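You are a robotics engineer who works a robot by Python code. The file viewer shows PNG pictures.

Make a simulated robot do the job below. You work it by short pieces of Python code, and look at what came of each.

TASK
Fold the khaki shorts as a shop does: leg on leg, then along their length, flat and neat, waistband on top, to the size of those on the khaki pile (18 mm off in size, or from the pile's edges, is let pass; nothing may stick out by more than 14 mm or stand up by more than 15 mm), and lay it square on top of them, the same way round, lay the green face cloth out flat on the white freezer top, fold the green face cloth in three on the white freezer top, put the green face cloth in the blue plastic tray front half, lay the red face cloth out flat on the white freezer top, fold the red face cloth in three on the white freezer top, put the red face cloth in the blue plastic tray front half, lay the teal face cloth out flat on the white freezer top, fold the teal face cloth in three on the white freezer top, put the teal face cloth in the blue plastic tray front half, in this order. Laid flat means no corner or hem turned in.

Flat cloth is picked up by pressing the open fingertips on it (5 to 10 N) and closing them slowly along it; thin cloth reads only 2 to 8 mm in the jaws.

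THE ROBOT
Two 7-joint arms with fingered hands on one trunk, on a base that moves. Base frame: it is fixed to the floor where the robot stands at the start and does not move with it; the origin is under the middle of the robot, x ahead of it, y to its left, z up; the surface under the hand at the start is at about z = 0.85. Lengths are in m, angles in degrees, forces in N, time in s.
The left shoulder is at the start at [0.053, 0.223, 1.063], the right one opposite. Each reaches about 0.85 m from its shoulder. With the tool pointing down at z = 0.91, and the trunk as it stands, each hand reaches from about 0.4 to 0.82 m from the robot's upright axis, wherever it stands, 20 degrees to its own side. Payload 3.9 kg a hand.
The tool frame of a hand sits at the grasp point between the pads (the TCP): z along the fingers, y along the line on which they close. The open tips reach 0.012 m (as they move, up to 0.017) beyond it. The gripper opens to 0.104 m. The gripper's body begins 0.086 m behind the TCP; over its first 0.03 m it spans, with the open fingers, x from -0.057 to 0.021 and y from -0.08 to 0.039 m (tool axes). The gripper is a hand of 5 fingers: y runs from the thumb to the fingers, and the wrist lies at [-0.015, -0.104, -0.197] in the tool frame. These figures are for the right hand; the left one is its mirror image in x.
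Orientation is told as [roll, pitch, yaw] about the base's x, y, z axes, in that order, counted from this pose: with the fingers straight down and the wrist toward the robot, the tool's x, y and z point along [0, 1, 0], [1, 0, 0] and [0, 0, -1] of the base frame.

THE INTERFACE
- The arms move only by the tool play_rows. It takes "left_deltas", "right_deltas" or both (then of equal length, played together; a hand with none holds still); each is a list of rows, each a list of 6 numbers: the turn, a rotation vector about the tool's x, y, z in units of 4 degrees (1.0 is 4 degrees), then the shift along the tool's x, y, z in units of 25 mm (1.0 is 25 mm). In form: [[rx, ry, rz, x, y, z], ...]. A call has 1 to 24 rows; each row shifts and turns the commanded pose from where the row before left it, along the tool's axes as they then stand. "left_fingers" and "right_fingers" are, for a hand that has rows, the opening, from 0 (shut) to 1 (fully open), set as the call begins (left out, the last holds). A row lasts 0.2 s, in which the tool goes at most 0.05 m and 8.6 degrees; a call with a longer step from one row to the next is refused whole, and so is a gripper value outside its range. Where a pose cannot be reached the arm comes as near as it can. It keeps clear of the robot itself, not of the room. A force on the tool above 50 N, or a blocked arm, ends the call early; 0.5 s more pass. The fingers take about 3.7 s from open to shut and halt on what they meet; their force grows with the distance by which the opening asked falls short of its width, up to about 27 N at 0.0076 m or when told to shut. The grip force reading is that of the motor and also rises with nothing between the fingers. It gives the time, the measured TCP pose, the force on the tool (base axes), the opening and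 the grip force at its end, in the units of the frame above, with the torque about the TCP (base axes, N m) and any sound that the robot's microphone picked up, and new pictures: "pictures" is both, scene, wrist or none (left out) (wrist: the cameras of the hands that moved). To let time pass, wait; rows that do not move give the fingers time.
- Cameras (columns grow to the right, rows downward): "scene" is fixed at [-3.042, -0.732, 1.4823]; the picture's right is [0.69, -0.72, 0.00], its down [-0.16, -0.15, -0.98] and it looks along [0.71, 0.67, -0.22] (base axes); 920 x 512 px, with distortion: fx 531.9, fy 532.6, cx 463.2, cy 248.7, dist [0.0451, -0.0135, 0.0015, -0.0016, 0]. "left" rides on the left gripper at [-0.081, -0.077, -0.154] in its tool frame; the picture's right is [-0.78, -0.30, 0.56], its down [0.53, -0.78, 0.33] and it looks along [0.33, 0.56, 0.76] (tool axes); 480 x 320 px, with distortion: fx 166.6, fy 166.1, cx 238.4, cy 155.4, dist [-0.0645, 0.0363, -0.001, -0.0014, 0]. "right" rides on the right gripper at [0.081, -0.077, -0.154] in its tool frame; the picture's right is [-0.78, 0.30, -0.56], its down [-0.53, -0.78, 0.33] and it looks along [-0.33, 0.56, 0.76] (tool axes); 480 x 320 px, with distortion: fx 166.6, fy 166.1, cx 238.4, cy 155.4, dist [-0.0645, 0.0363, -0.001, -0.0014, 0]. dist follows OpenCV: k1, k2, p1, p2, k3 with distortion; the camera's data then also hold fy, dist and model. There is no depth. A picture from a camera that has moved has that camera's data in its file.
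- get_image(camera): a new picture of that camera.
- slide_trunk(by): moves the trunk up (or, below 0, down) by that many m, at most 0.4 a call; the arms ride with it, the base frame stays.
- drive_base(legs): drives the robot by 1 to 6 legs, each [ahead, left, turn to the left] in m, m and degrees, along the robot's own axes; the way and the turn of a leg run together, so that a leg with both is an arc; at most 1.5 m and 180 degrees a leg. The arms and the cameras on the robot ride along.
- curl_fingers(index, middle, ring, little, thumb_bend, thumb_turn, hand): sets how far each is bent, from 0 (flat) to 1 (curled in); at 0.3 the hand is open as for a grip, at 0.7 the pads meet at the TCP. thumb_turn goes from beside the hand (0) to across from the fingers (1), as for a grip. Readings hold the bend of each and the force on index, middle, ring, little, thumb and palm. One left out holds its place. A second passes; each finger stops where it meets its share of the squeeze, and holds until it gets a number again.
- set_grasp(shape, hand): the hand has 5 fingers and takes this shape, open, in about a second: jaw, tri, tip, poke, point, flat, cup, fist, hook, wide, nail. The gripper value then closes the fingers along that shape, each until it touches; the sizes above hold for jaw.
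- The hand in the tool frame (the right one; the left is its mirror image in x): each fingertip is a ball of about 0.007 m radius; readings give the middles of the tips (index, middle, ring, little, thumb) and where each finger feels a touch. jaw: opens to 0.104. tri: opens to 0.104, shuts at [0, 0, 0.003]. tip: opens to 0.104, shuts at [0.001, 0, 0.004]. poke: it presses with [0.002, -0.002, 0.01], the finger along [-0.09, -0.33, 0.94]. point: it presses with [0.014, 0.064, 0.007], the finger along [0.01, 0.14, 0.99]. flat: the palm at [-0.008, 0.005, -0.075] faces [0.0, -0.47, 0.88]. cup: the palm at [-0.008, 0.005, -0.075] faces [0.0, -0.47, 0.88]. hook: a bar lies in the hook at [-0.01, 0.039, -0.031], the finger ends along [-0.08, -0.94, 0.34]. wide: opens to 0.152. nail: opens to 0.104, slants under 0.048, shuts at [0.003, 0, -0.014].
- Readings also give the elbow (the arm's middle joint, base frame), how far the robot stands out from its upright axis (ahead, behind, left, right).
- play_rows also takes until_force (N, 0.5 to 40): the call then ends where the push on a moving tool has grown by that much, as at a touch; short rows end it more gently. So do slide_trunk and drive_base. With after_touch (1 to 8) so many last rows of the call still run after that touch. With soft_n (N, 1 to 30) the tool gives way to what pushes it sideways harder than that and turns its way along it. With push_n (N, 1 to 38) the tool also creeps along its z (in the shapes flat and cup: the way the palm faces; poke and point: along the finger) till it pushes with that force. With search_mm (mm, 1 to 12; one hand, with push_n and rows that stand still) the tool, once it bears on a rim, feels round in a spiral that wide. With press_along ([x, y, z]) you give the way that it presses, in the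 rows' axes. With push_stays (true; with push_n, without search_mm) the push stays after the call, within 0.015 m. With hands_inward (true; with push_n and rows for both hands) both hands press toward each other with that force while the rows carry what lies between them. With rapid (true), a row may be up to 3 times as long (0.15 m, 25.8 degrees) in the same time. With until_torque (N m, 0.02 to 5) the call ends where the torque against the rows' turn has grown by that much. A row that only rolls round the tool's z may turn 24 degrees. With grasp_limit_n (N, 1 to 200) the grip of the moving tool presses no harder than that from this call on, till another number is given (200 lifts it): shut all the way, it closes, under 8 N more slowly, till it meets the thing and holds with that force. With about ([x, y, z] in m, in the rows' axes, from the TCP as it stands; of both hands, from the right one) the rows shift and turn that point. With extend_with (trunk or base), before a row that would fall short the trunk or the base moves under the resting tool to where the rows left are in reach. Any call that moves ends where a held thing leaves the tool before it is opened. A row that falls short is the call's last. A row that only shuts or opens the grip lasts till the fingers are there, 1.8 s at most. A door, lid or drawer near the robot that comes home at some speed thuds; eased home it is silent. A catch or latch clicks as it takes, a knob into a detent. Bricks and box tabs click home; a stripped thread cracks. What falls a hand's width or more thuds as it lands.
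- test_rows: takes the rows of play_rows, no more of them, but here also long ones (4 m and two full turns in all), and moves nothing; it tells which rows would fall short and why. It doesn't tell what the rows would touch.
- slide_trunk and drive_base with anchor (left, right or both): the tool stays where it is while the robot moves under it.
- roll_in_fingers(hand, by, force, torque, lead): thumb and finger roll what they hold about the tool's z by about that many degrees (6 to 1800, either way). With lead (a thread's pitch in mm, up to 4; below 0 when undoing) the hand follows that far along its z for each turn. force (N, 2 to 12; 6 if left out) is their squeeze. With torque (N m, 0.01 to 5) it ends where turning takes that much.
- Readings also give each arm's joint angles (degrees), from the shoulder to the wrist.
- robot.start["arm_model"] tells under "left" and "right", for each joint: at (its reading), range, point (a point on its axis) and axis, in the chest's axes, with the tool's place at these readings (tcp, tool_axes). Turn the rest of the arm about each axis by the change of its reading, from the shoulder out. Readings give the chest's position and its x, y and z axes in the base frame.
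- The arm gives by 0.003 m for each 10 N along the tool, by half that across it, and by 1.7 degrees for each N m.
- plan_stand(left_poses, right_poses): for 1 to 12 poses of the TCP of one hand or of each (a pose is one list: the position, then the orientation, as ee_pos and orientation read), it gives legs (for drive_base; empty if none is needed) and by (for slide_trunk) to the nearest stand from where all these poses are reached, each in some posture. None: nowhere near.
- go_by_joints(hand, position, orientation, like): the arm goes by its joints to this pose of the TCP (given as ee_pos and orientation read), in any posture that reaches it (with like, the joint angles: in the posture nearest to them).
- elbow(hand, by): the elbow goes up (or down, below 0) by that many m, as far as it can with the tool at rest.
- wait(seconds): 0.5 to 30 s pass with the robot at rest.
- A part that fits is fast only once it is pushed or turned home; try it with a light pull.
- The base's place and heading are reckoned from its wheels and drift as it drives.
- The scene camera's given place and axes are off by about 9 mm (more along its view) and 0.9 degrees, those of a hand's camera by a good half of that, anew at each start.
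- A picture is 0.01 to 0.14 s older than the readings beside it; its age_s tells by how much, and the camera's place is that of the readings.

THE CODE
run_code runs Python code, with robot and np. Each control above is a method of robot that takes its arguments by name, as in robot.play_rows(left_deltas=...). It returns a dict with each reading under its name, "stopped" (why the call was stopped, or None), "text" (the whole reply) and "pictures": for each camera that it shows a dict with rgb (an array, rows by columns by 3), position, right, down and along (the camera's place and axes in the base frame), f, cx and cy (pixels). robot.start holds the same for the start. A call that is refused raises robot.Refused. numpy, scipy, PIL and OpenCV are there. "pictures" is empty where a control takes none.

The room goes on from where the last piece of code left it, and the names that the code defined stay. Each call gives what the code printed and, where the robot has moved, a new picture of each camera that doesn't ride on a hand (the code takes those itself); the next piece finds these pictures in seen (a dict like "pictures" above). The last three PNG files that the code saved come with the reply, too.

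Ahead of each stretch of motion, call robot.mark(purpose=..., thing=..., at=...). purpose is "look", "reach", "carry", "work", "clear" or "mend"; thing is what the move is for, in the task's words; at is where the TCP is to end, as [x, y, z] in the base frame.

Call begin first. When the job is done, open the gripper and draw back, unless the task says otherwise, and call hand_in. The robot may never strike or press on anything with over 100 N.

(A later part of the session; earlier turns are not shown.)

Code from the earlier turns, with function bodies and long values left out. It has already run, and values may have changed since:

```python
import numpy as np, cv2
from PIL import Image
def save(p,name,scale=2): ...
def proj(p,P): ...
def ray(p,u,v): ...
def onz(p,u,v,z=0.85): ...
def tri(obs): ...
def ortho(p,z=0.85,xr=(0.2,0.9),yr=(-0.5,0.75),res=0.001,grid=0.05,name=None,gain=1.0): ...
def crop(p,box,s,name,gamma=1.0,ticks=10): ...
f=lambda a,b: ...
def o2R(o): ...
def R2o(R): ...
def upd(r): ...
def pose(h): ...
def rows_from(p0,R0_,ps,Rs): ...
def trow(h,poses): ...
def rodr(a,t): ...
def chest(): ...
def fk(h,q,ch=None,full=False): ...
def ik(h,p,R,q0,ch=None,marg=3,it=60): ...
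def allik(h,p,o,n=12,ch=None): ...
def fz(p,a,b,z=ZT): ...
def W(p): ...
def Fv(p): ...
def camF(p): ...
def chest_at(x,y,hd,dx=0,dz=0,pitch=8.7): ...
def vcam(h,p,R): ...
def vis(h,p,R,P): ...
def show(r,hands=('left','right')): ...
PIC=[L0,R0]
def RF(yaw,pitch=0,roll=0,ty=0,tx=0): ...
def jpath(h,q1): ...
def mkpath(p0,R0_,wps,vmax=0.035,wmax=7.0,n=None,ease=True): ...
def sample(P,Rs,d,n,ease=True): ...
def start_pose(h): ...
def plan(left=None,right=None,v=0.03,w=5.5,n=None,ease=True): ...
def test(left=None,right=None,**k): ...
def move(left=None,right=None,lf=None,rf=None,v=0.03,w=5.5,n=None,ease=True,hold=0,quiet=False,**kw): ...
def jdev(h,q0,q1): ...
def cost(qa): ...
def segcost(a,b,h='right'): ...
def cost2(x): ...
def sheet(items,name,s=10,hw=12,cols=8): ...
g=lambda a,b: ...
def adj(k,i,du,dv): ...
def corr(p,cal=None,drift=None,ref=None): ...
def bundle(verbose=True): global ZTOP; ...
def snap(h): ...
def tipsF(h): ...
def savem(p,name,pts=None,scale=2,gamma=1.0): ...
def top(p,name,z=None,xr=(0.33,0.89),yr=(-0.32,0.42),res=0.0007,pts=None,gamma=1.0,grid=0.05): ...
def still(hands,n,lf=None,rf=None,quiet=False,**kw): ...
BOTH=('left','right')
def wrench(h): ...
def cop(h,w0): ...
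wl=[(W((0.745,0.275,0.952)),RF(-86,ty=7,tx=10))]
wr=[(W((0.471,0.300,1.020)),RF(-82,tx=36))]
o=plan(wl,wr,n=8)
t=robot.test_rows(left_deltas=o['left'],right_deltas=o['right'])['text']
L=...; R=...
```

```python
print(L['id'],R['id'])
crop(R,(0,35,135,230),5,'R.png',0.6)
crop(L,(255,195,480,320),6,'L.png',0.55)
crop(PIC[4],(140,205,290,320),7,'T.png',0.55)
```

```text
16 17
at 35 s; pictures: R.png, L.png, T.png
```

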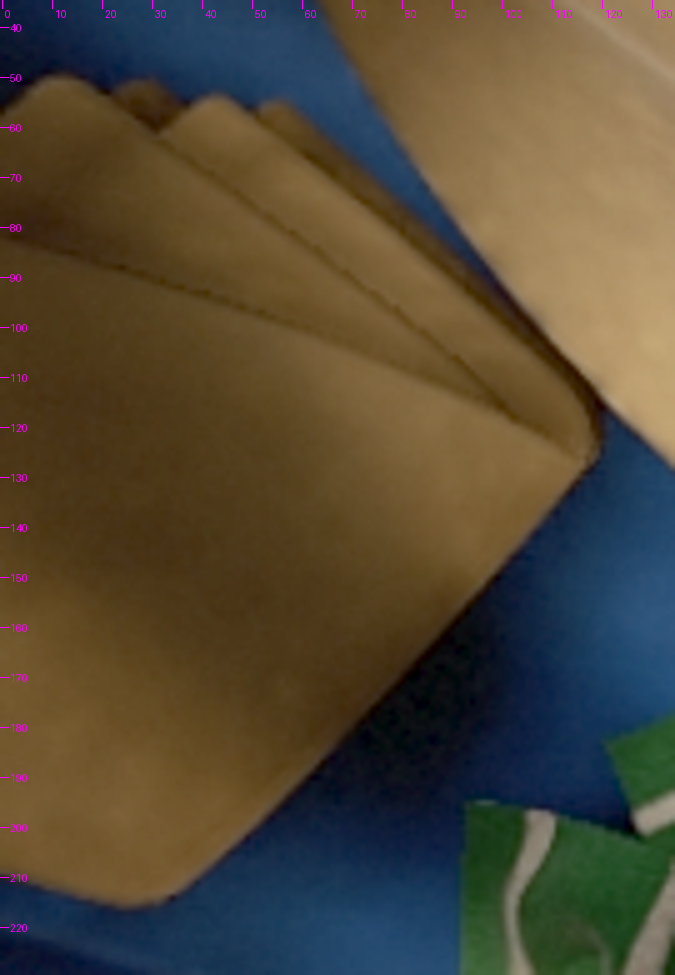

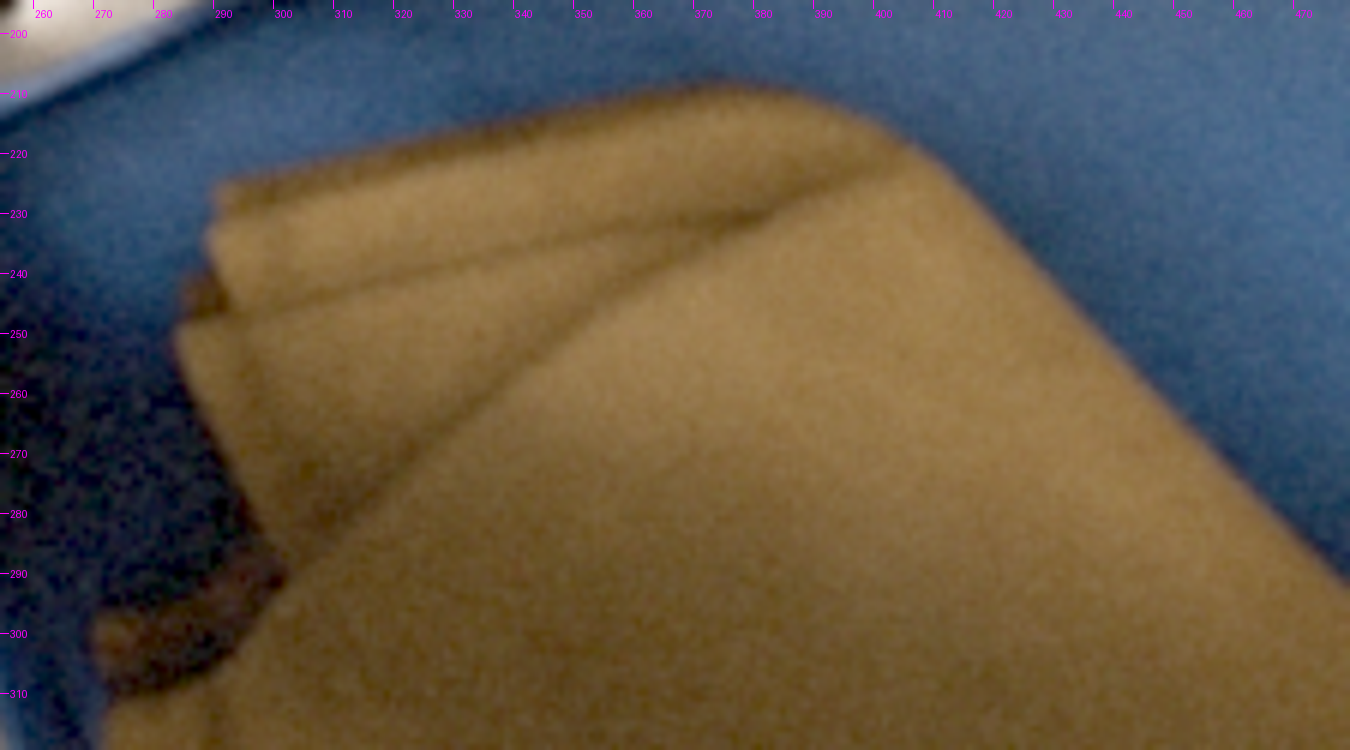

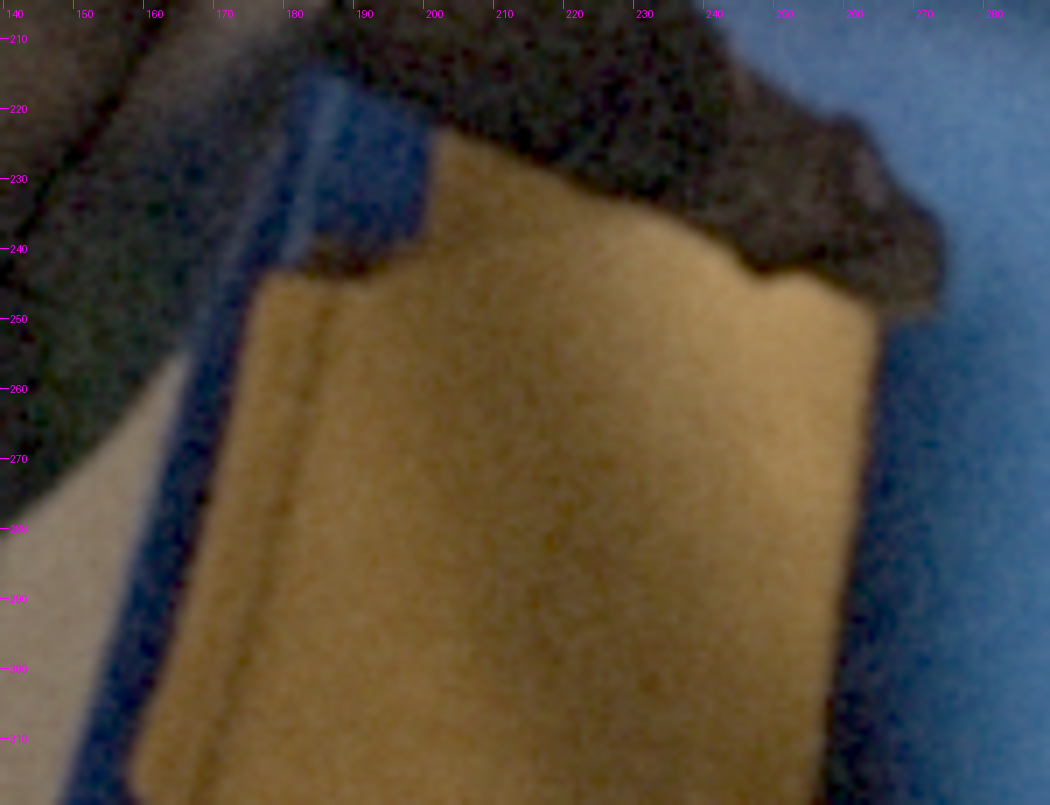

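```python
C=lambda i:corr(PIC[i])
def T(*o):
    X,e=tri([(C(i),u,v) for i,u,v in o]);print(np.round(X,4),[tuple(x.tolist()) for x in e]);return X
print('upper leg corner');T((16,283.5,249),(17,10.5,49))
print('lower leg corner');T((16,288.5,233),(17,42.5,52.5))
print('2nd upper');T((16,285,242),(17,29,49))
print('2nd lower');T((16,290.5,225.5),(17,54,53.5))
print('waist corner');T((16,271.5,312),(4,176.5,244),(0,217,110.5))
print('near right top');T((16,407,221),(17,117,127.5),(3,82,69))
print('near left');T((17,30,217),(0,216,174))
for z in(0.88,0.895):print(z,'waist left',onz(C(4),158,316,z),'near edge',onz(C(4),256,318,z),onz(C(4),265,252,z),onz(C(17),60,191,z),onz(C(17),110,137,z),onz(C(16),478,292,z),onz(C(0),222,169,z),onz(C(0),260,130,z),'left edge',onz(C(17),1,211,z),onz(C(17),22,216,z))
Image.fromarray(np.hstack([top(PIC[i],None,z=0.89,xr=(0.58,0.88),yr=(0.30,0.60),res=0.0006,gamma=0.6,grid=0.02) for i in(17,16,4)])).save('T.png')
```

```text
upper leg corner
[0.7629 0.3604 0.8878] [(0.9, 0.9), (0.0, -1.3)]
lower leg corner
[0.7553 0.3453 0.8719] [(0.2, 0.2), (0.0, -0.2)]
2nd upper
[0.7723 0.3558 0.8596] [(-0.4, -0.4), (-0.0, 0.5)]
2nd lower
[0.7486 0.3372 0.8707] [(0.1, 0.1), (0.0, -0.1)]
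waist corner
[0.8236 0.4313 0.8774] [(-0.0, 1.2), (1.6, -0.7), (-0.6, -0.3)]
near right top
[0.6336 0.3663 0.8719] [(-0.6, -0.5), (0.6, -1.5), (-2.7, -0.9)]
near left
[0.625  0.5473 0.8811] [(6.4, -2.7), (-2.0, -0.0)]
0.88 waist left [0.8196 0.5584 0.88  ] near edge [0.6241 0.4642 0.88  ] [0.626  0.3828 0.88  ] [0.6263 0.5012 0.88  ] [0.6287 0.3857 0.88  ] [0.6295 0.4147 0.88  ] [0.6183 0.519  0.88  ] [0.6213 0.3726 0.88  ] left edge [0.6563 0.56   0.88  ] [0.6359 0.5576 0.88  ]
0.895 waist left [0.8014 0.5442 0.895 ] near edge [0.6176 0.4556 0.895 ] [0.6194 0.379  0.895 ] [0.6228 0.4905 0.895 ] [0.6251 0.3806 0.895 ] [0.6307 0.4081 0.895 ] [0.6057 0.512  0.895 ] [0.6086 0.3723 0.895 ] left edge [0.6514 0.5465 0.895 ] [0.6319 0.5442 0.895 ]
at 35 s; pictures: T.png
```

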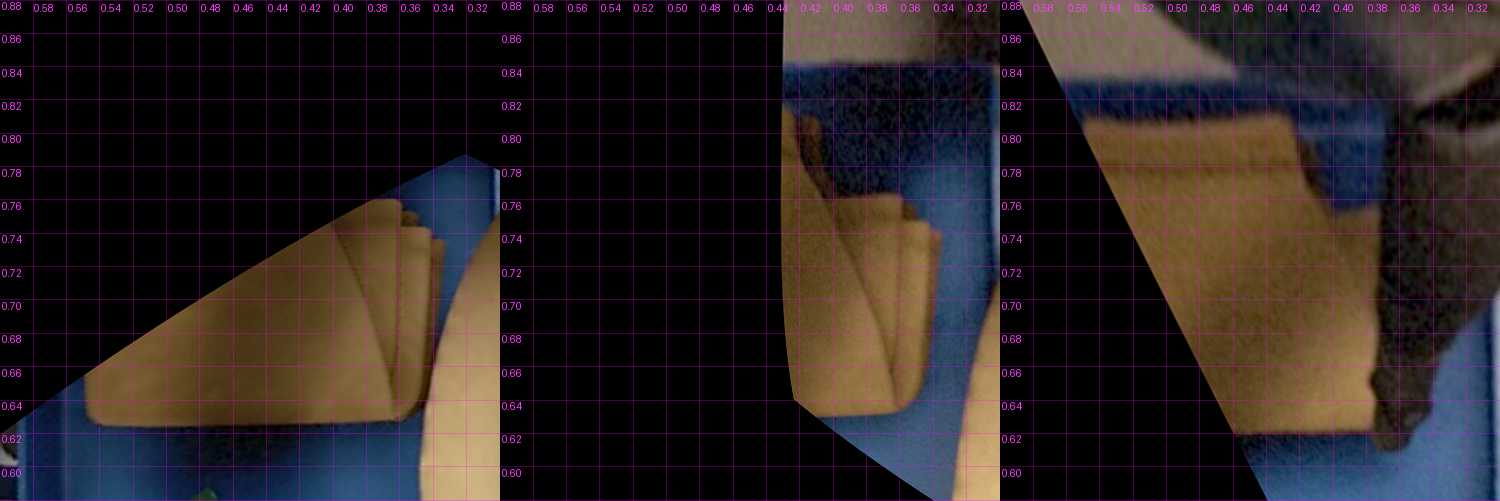

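```python
wl=[(W((0.751,0.205,0.958)),RF(-86,ty=10,tx=8)),(W((0.757,0.145,0.925)),RF(-86,ty=13,tx=6)),(W((0.761,0.112,0.888)),RF(-86,ty=14,tx=5))]
wr=[(W((0.474,0.195,1.018)),RF(-84,tx=30)),(W((0.481,0.080,0.962)),RF(-86,tx=24)),(W((0.486,0.025,0.898)),RF(-87,tx=20))]
for a,b in zip(wl,wr):print(np.linalg.norm(a[0]-b[0]))
def ok(wl=None,wr=None,**k):
    o=plan(wl,wr,**k)
    if len(next(iter(o.values())))>24:o=plan(wl,wr,n=24,ease=False)
    t=robot.test_rows(**{h+'_deltas':x for h,x in o.items()})['text']
    if not t.startswith('every'):print(t.split('fingertips')[0][:600])
    return t.startswith('every')
def look(hands=BOTH,gamma=0.8,**k):
    global L,R
    ps=[]
    for h in hands:
        p=snap(h);ps.append(p);savem(p,h[0].upper()+'.png',None,2,gamma)
        if h=='left':L=p
        else:R=p
    k.setdefault('yr',(-0.32,0.32));k.setdefault('res',0.0009 if len(ps)>1 else 0.0007)
    Image.fromarray(np.hstack([top(p,None,**k) for p in ps])).save('T.png');print('pics',[p['id'] for p in ps])
if ok(wl,wr):
    robot.mark(purpose='work',thing='khaki shorts',at=list(wr[-1][0]))
    r=move(wl,wr,n=18);look(xr=(0.38,0.85),yr=(-0.12,0.28),res=0.0006)
```

```text
0.28360007052185304
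0.28595454184188096
0.2886069992221257
t 39.4 stopped None
left F [0.7616 0.1113 0.8895] oF [ 14.    4.9 -84.6] force [-0.4, -0.3, -0.1] open 0.0 grip 26.5 ff [0.0, 0.0, 0.0, 0.0, 0.0, 0.0] q [116.0, 14.2, -88.5, 45.0, 107.0, -67.7, -47.4] elb [0.394, 0.484, 1.041]
right F [0.4866 0.0251 0.8987] oF [  0.4  20.1 -86.7] force [0.5, 0.8, -0.3] open 0.0019 grip 27.1 ff [0.0, 0.0, 0.1, 0.1, 0.0, 0.0] q [138.8, 22.3, -105.2, 101.5, -69.6, 97.2, -32.5] elb [0.337, -0.13, 1.148]
   left joints allow a turn about the tool's z of : [10.0, -140.0]
   right joints allow a turn about the tool's z of : [230.0, -130.0]
pics [18, 19]
at 39 s; pictures: scene, L.png, R.png, T.png
```

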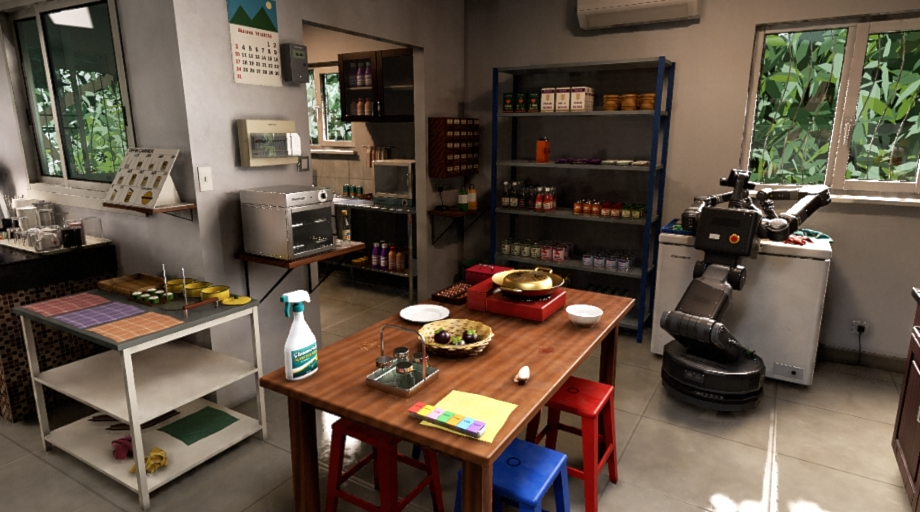

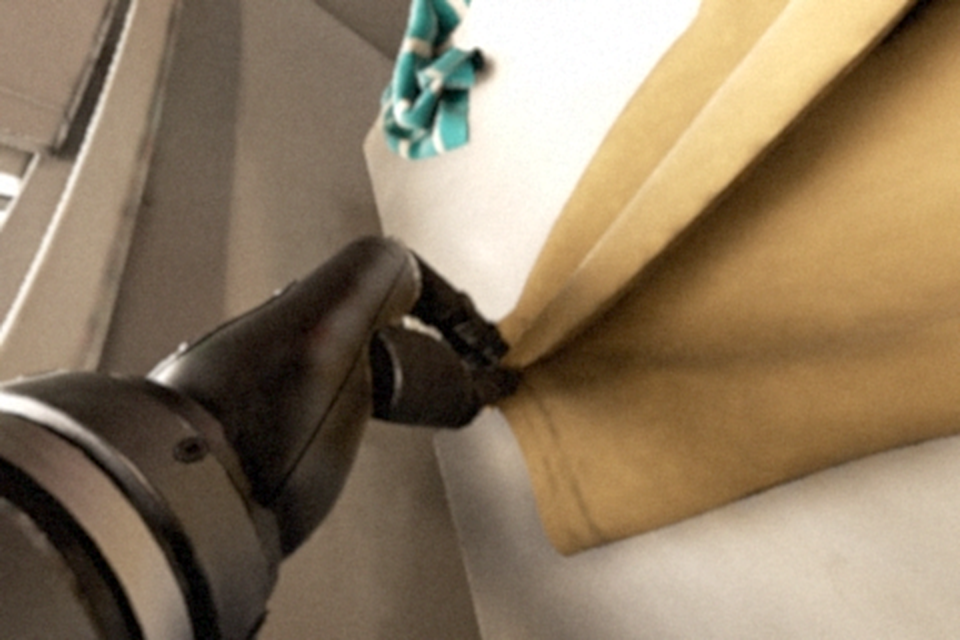

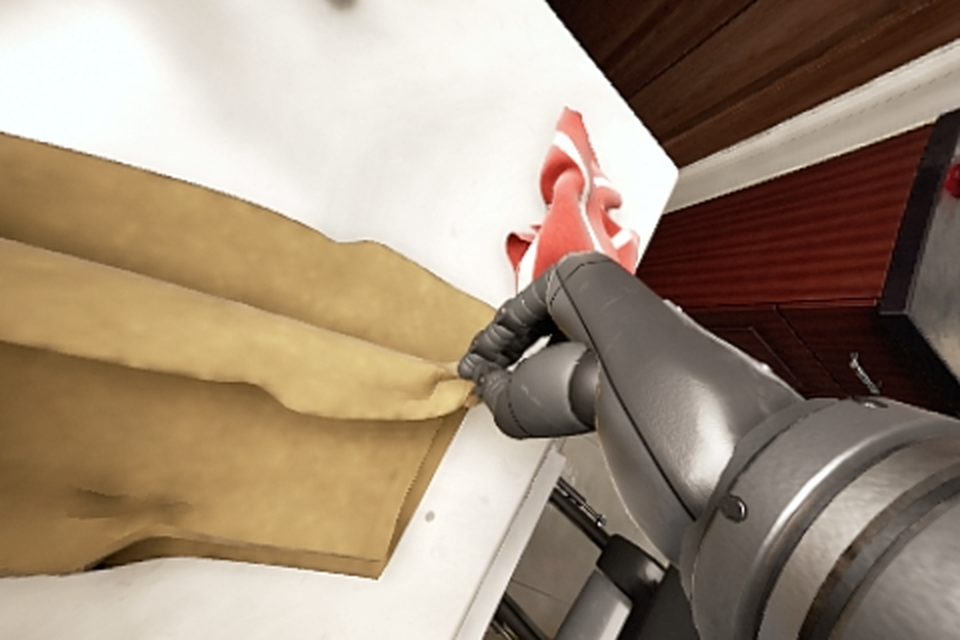

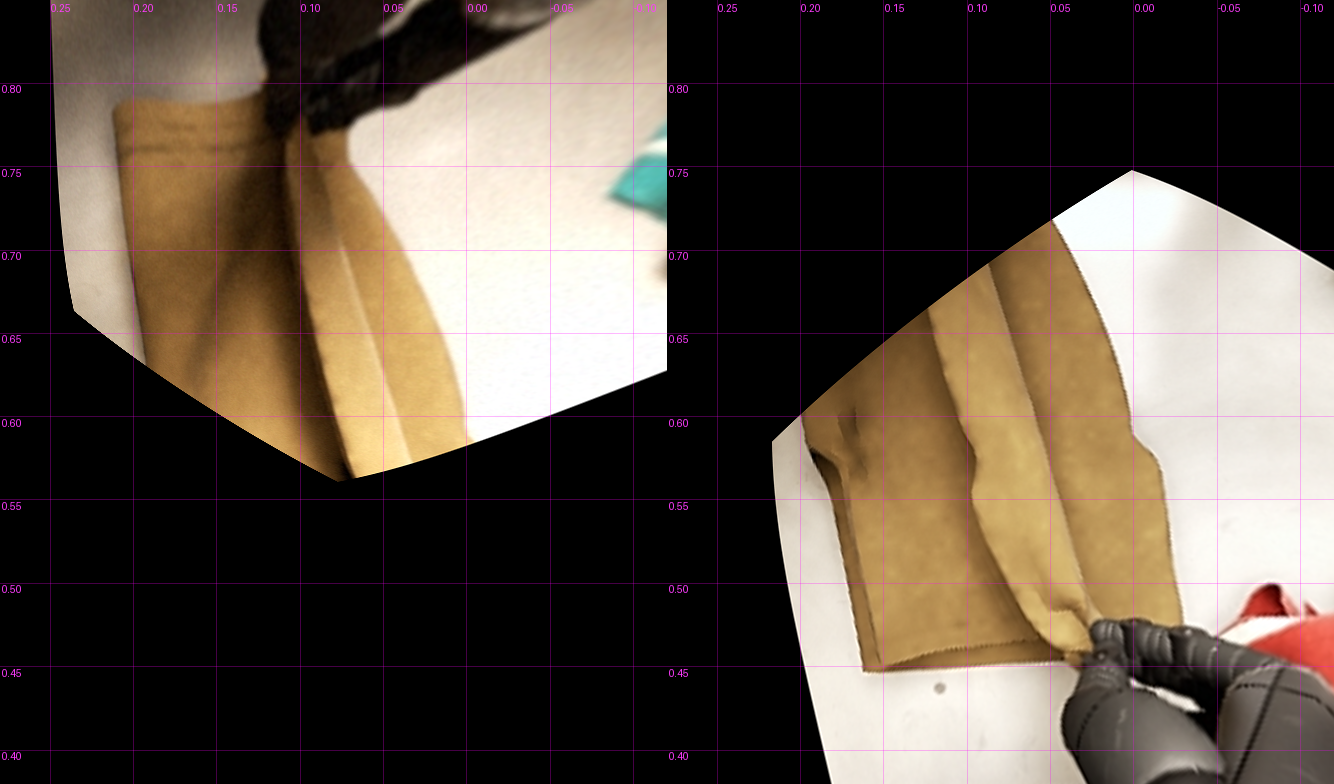

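```python
wl=[(W((0.756,0.100,0.874)),RF(-86,ty=14,tx=8))]
wr=[(W((0.478,0.026,0.877)),RF(-87,tx=20))]
if ok(wl,wr):
    robot.mark(purpose='work',thing='khaki shorts',at=list(wr[-1][0]))
    r=move(wl,wr,n=4)
    robot.mark(purpose='clear',thing='khaki shorts',at=list(W((0.48,-0.01,0.91))))
    r=still(BOTH,4,lf=0.3,rf=0.3)
    look(xr=(0.38,0.85),yr=(-0.12,0.28),res=0.0006)
```

```text
t 41.4 stopped None
left F [0.7562 0.1007 0.8738] oF [ 14.2   7.6 -84.2] force [-0.3, -0.2, 1.9] open 0.0 grip 27.6 ff [0.0, 0.0, 0.0, 0.1, 0.0, 0.1] q [115.4, 12.1, -90.0, 45.1, 104.9, -67.5, -45.2] elb [0.396, 0.472, 1.037]
right F [0.4777 0.0264 0.8773] oF [ -0.1  19.9 -86.9] force [0.7, 0.1, 0.3] open 0.0019 grip 27.1 ff [0.1, 0.0, 0.0, 0.0, 0.0, 0.0] q [137.2, 22.6, -106.0, 104.5, -70.8, 95.6, -30.0] elb [0.342, -0.131, 1.14]
   left joints allow a turn about the tool's z of : [10.0, -140.0]
   right joints allow a turn about the tool's z of : [230.0, -130.0]
t 43.0 stopped None
left F [0.7562 0.1007 0.8736] oF [ 14.2   7.6 -84.2] force [0.1, 0.2, 0.2] open 0.032 grip 0.1 ff [0.0, 0.0, 0.1, 0.1, 0.0, 0.1] q [115.4, 12.2, -90.0, 45.2, 104.8, -67.5, -45.1] elb [0.396, 0.472, 1.038]
right F [0.4778 0.0264 0.8771] oF [ -0.1  19.9 -86.9] force [0.2, 0.0, -0.4] open 0.0326 grip 0.1 ff [0.0, 0.0, 0.0, 0.0, 0.1, 0.1] q [137.2, 22.6, -106.0, 104.6, -70.8, 95.6, -29.9] elb [0.342, -0.131, 1.14]
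   left_mean force : [-0.06, 0.06, 0.6]
   right_mean force : [0.36, 0.01, -0.23]
   left joints allow a turn about the tool's z of : [10.0, -140.0]
   right joints allow a turn about the tool's z of : [230.0, -130.0]
pics [20, 21]
at 43 s; pictures: scene, L.png, R.png, T.png
```

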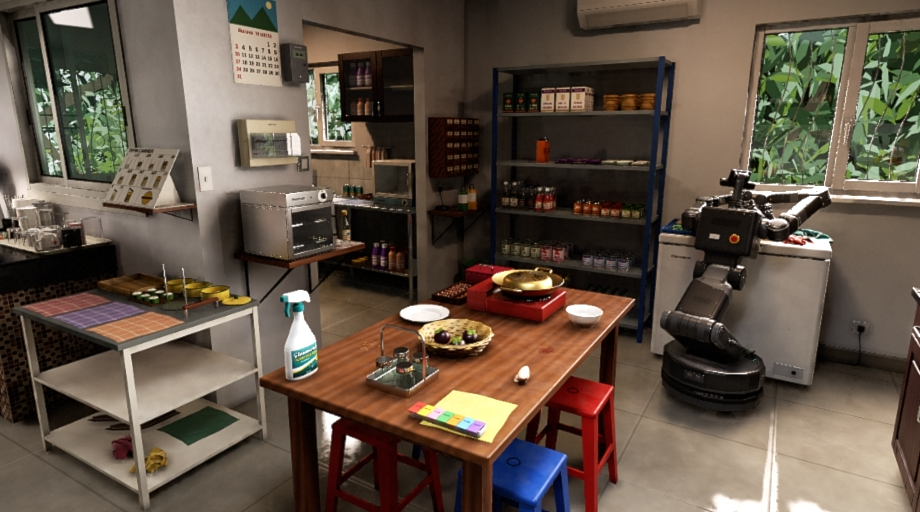

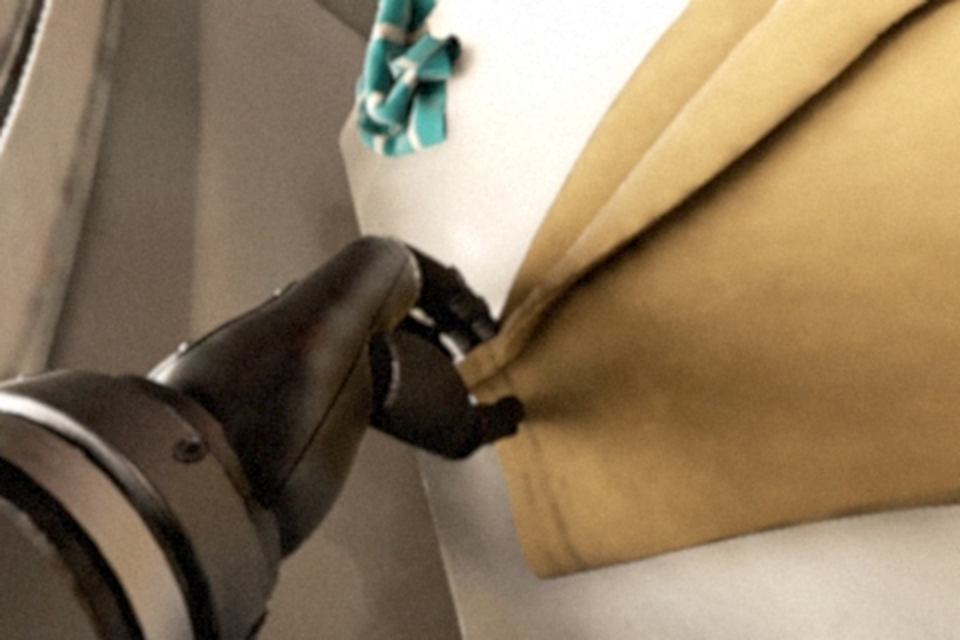

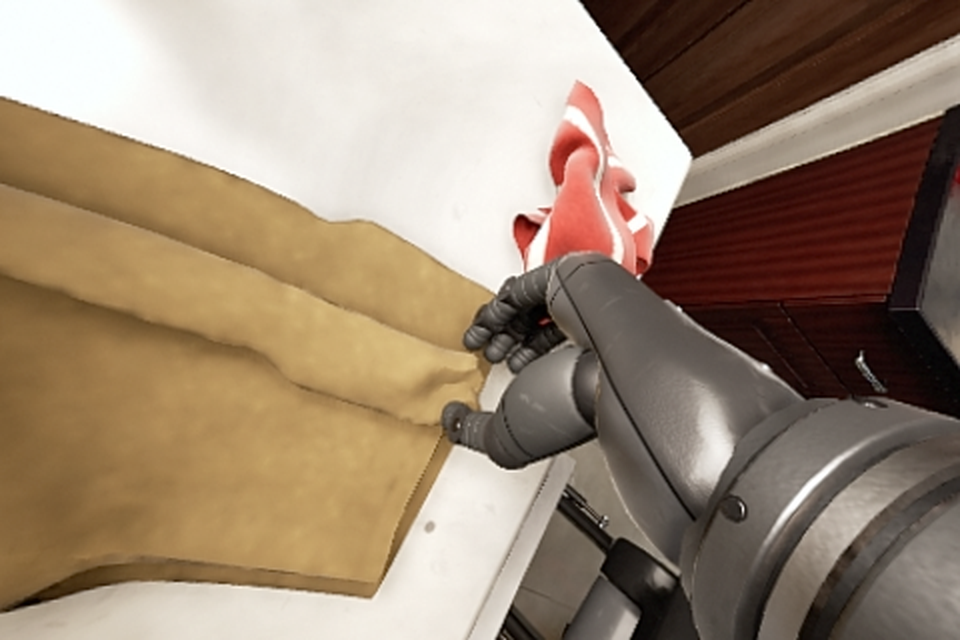

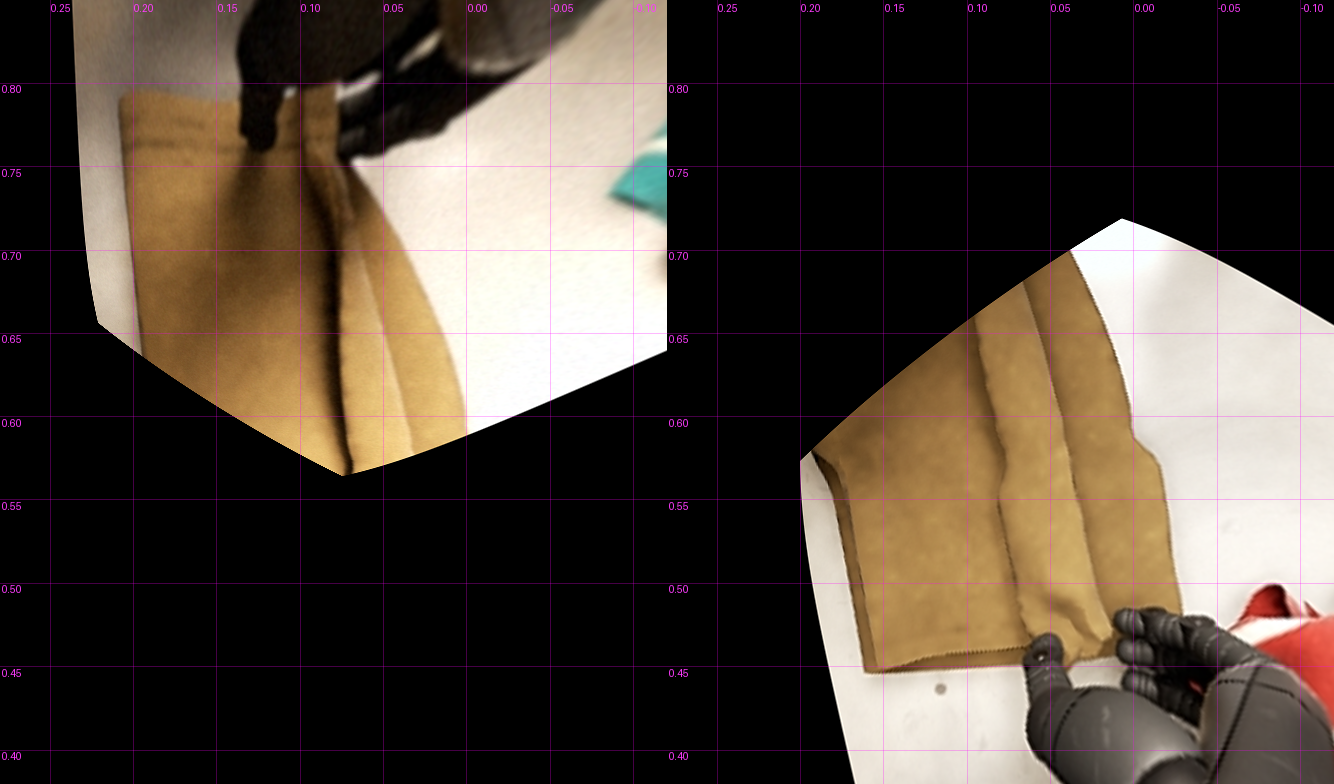

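```python
wl=[(W((0.754,0.070,0.871)),RF(-86,ty=16,tx=2)),(W((0.750,0.040,0.874)),RF(-86,ty=18,tx=0))]
wr=[(W((0.480,0.028,0.895)),RF(-87,tx=20)),(W((0.495,0.060,0.905)),RF(-87,tx=20))]
if ok(wl,wr):
    robot.mark(purpose='work',thing='khaki shorts',at=list(wl[-1][0]))
    r=move(wl,wr,n=7)
    look(xr=(0.38,0.85),yr=(-0.12,0.28),res=0.0006)
```

```text
t 44.8 stopped None
left F [0.7495 0.0402 0.8737] oF [ 18.    0.2 -85.9] force [0.2, 0.3, 0.3] open 0.0323 grip 0.1 ff [0.0, 0.1, 0.1, 0.0, 0.0, 0.1] q [113.0, 9.8, -87.2, 48.2, 102.0, -58.5, -42.6] elb [0.4, 0.459, 1.026]
right F [0.4949 0.0596 0.9046] oF [ -0.2  19.8 -87.4] force [0.0, -0.3, -0.4] open 0.0326 grip 0.2 ff [0.0, 0.1, 0.0, 0.0, 0.1, 0.0] q [138.5, 16.0, -104.1, 96.2, -67.5, 98.2, -31.0] elb [0.346, -0.095, 1.152]
   left joints allow a turn about the tool's z of : [20.0, -120.0]
   right joints allow a turn about the tool's z of : [230.0, -130.0]
pics [22, 23]
at 45 s; pictures: scene, L.png, R.png, T.png
```

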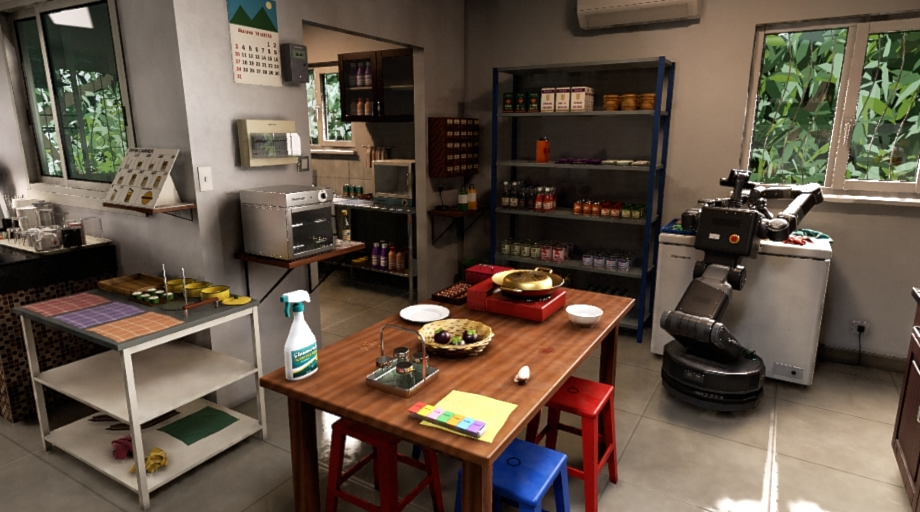

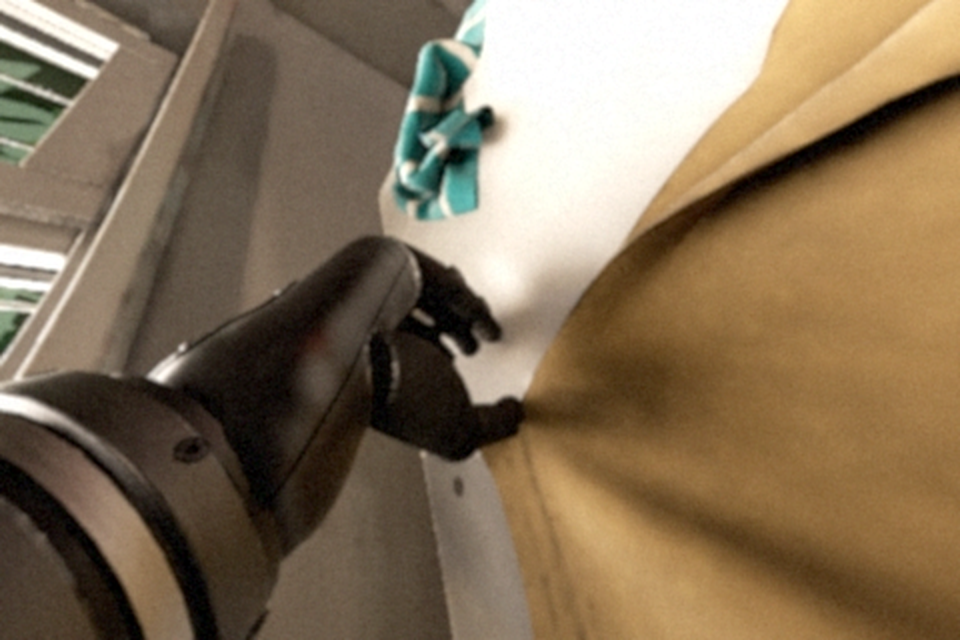

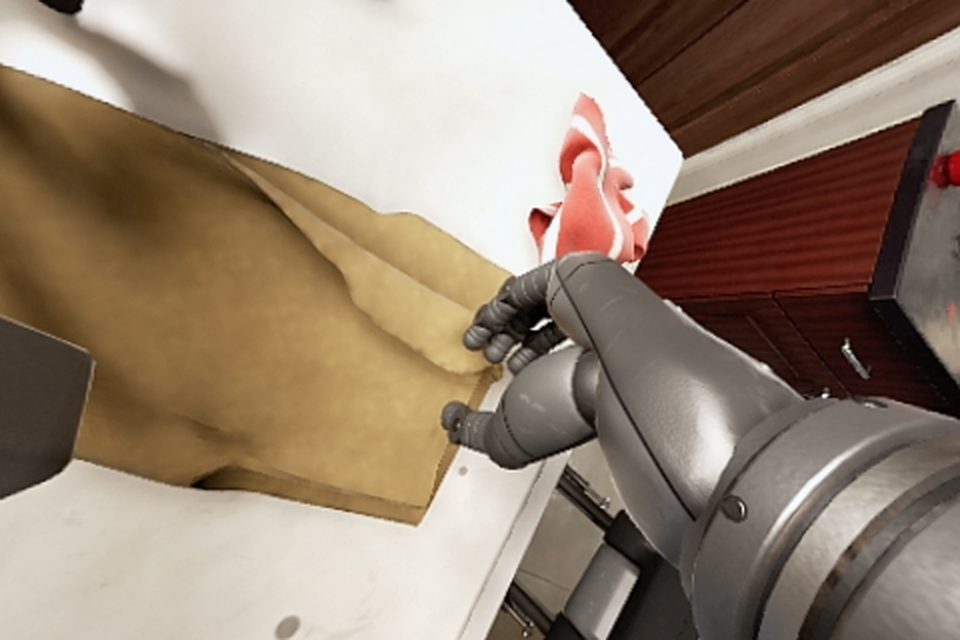

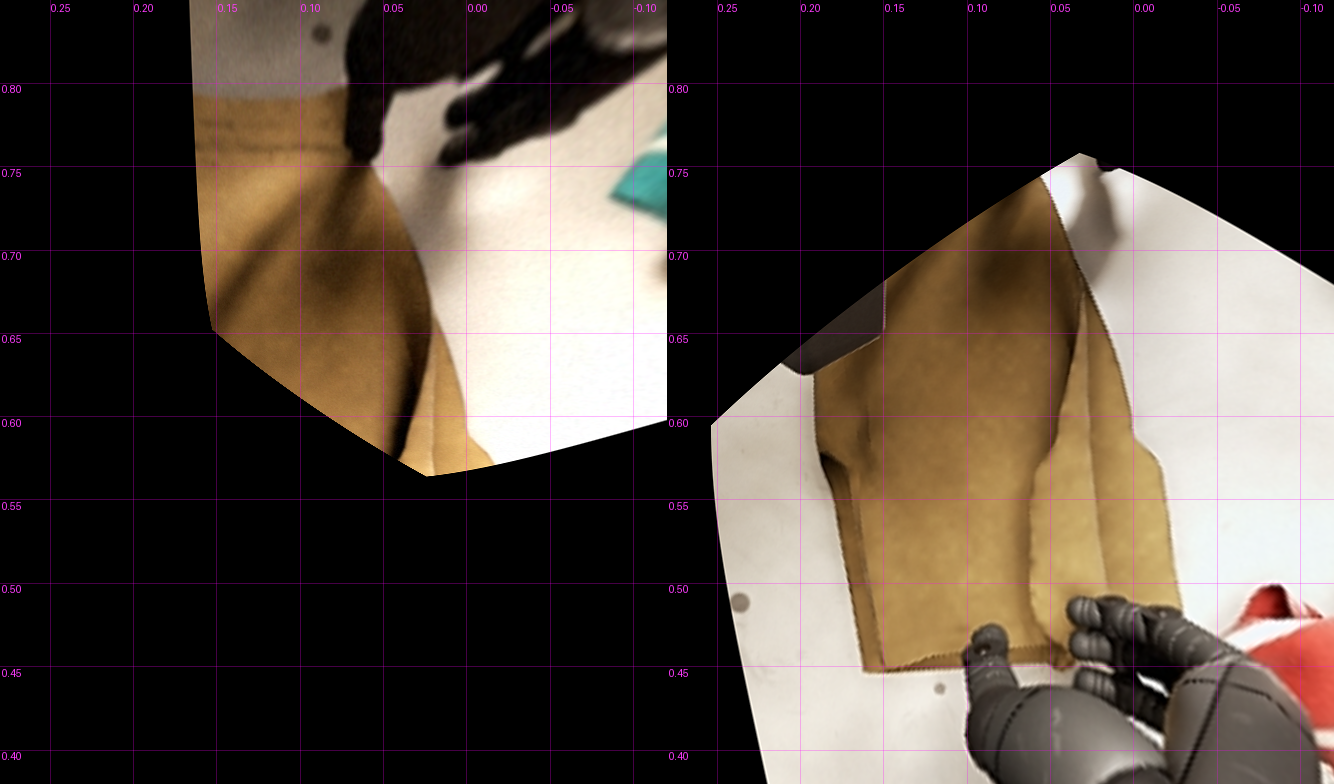

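```python
wl=[(W((0.752,0.046,0.895)),RF(-86,ty=16)),(W((0.745,0.13,0.915)),RF(-78,ty=8)),(W((0.715,0.235,0.96)),RF(-60))]
robot.mark(purpose='clear',thing='khaki shorts',at=list(wl[-1][0]))
if ok(wl):
    r=move(wl,None,n=9)
    wr=[(W((0.510,0.095,0.895)),RF(-87,tx=20)),(W((0.513,0.102,0.877)),RF(-87,tx=20))]
    robot.mark(purpose='work',thing='khaki shorts',at=list(W((0.515,0.0,0.877))))
    r=move(None,wr,n=4)
    r=move(None,[(W((0.515,0.045,0.877)),RF(-87,tx=20))],n=7)
    print(tipsF('right'))
    look(xr=(0.38,0.85),yr=(-0.12,0.28),res=0.0006)
```

```text
t 47.6 stopped None
left F [0.7152 0.236  0.9588] oF [ -0.3  -0.4 -60.1] force [0.4, 0.2, -0.2] open 0.0323 grip 0.0 ff [0.0, 0.0, 0.0, 0.0, 0.1, 0.0] q [122.7, 38.6, -86.7, 69.8, 107.6, -71.5, -14.7] elb [0.333, 0.612, 1.063]
   left joints allow a turn about the tool's z of : [50.0, -150.0]
t 49.5 stopped None
right F [0.5136 0.101  0.8777] oF [  0.1  20.  -86.7] force [0.3, 0.0, -0.4] open 0.0326 grip 0.1 ff [0.0, 0.0, 0.1, 0.1, 0.0, 0.0] q [134.7, 8.8, -104.4, 90.8, -69.5, 95.9, -29.4] elb [0.363, -0.054, 1.137]
   right joints allow a turn about the tool's z of : [240.0, -130.0]
t 51.2 stopped None
right F [0.5146 0.0452 0.8763] oF [  0.1  20.1 -87.2] force [0.3, 0.5, 0.0] open 0.0326 grip 0.1 ff [0.0, 0.0, 0.1, 0.0, 0.0, 0.1] q [135.2, 17.0, -106.6, 95.1, -71.5, 95.4, -33.2] elb [0.355, -0.1, 1.136]
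   right joints allow a turn about the tool's z of : [240.0, -130.0]
[[0.5214 0.0255 0.864 ]
 [0.505  0.0244 0.8655]
 [0.4877 0.0228 0.8687]
 [0.4727 0.0153 0.8786]
 [0.5136 0.0686 0.8813]]
pics [24, 25]
at 51 s; pictures: scene, L.png, R.png, T.png
```

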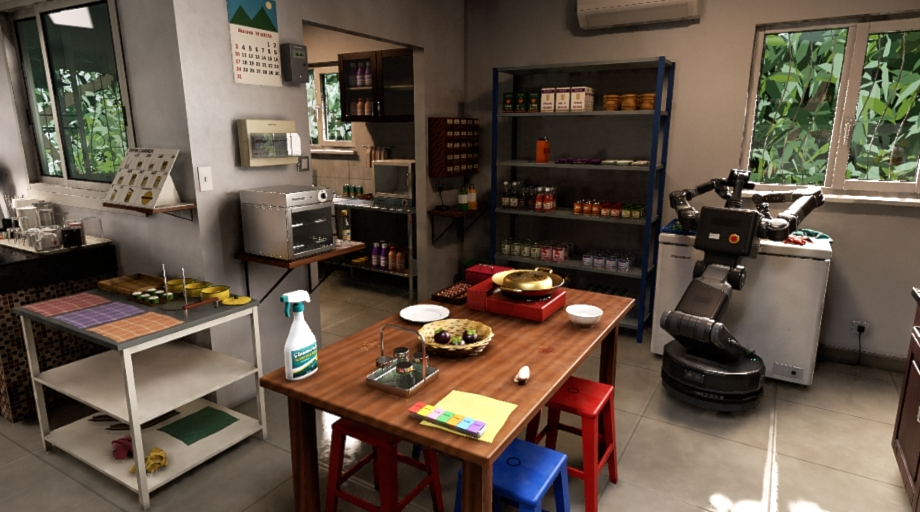

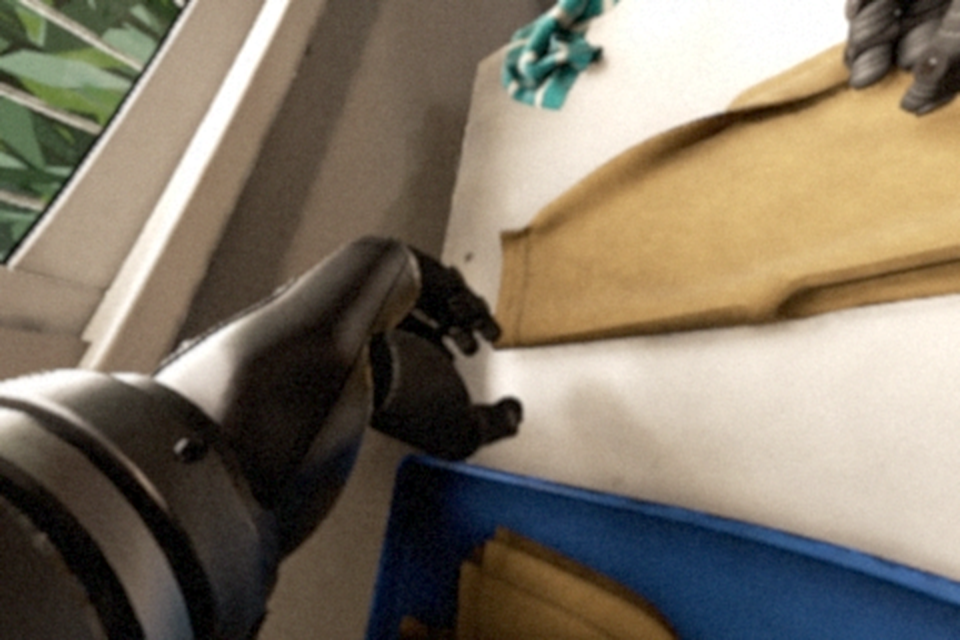

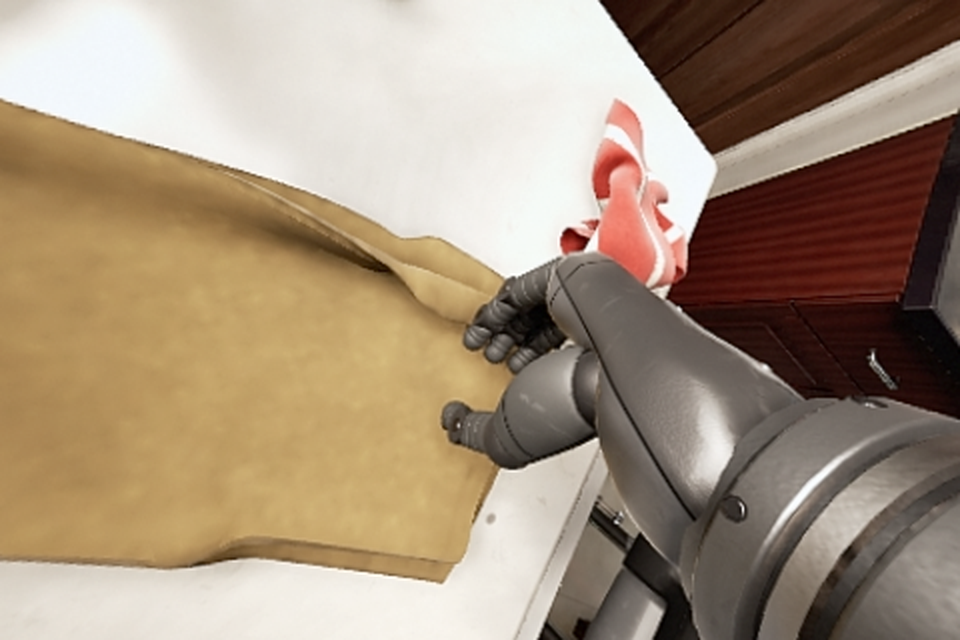

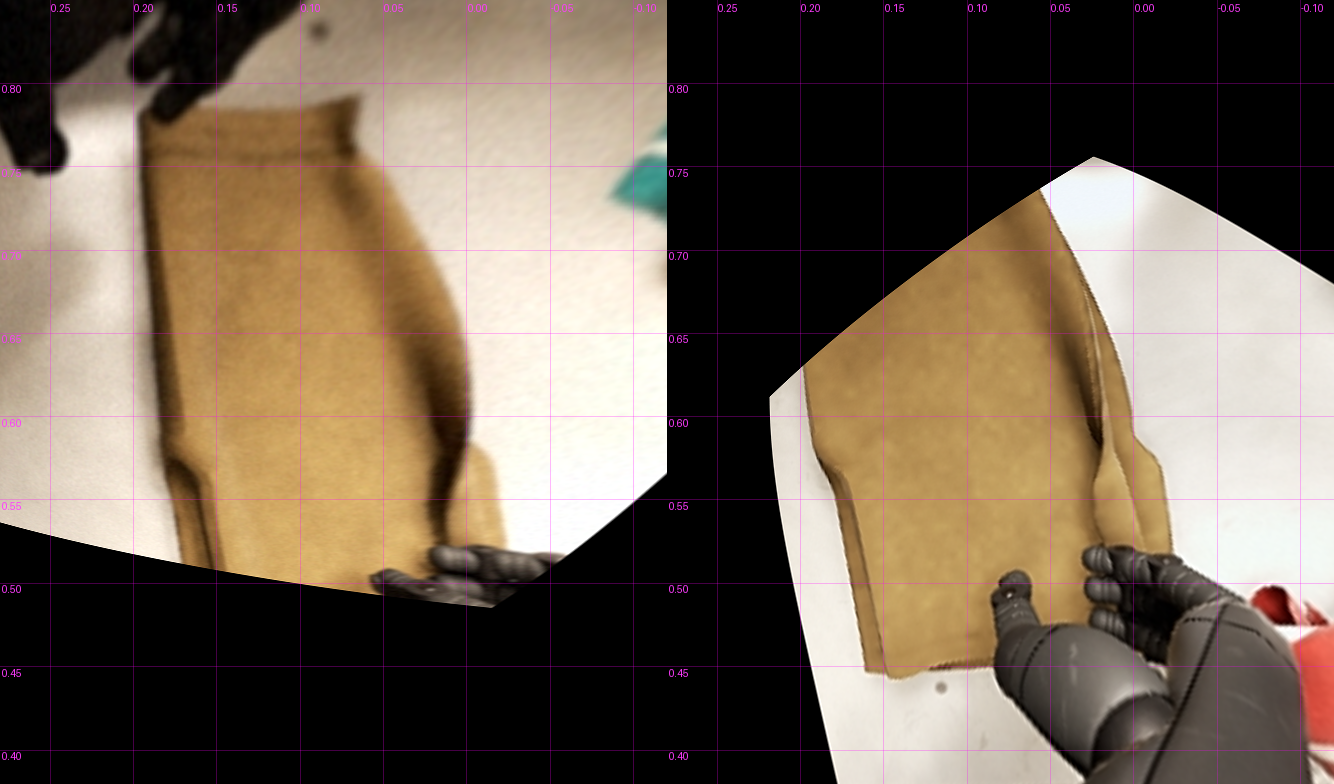

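```python
r=move(None,[(W((0.517,0.010,0.8785)),RF(-87,tx=20)),(W((0.520,-0.012,0.881)),RF(-87,tx=20)),(W((0.53,-0.02,0.915)),RF(-80,tx=14))],n=10)
look(xr=(0.38,0.85),yr=(-0.12,0.28),res=0.0006)
```

```text
t 53.7 stopped None
right F [ 0.5304 -0.0205  0.9153] oF [ -0.1  14.  -79.7] force [0.0, -0.2, -0.4] open 0.0317 grip 0.1 ff [0.1, 0.0, 0.1, 0.0, 0.0, 0.0] q [139.6, 21.8, -108.5, 92.6, -76.1, 100.1, -49.4] elb [0.337, -0.127, 1.15]
   right joints allow a turn about the tool's z of : [250.0, -110.0]
pics [26, 27]
at 54 s; pictures: scene, L.png, R.png, T.png
```

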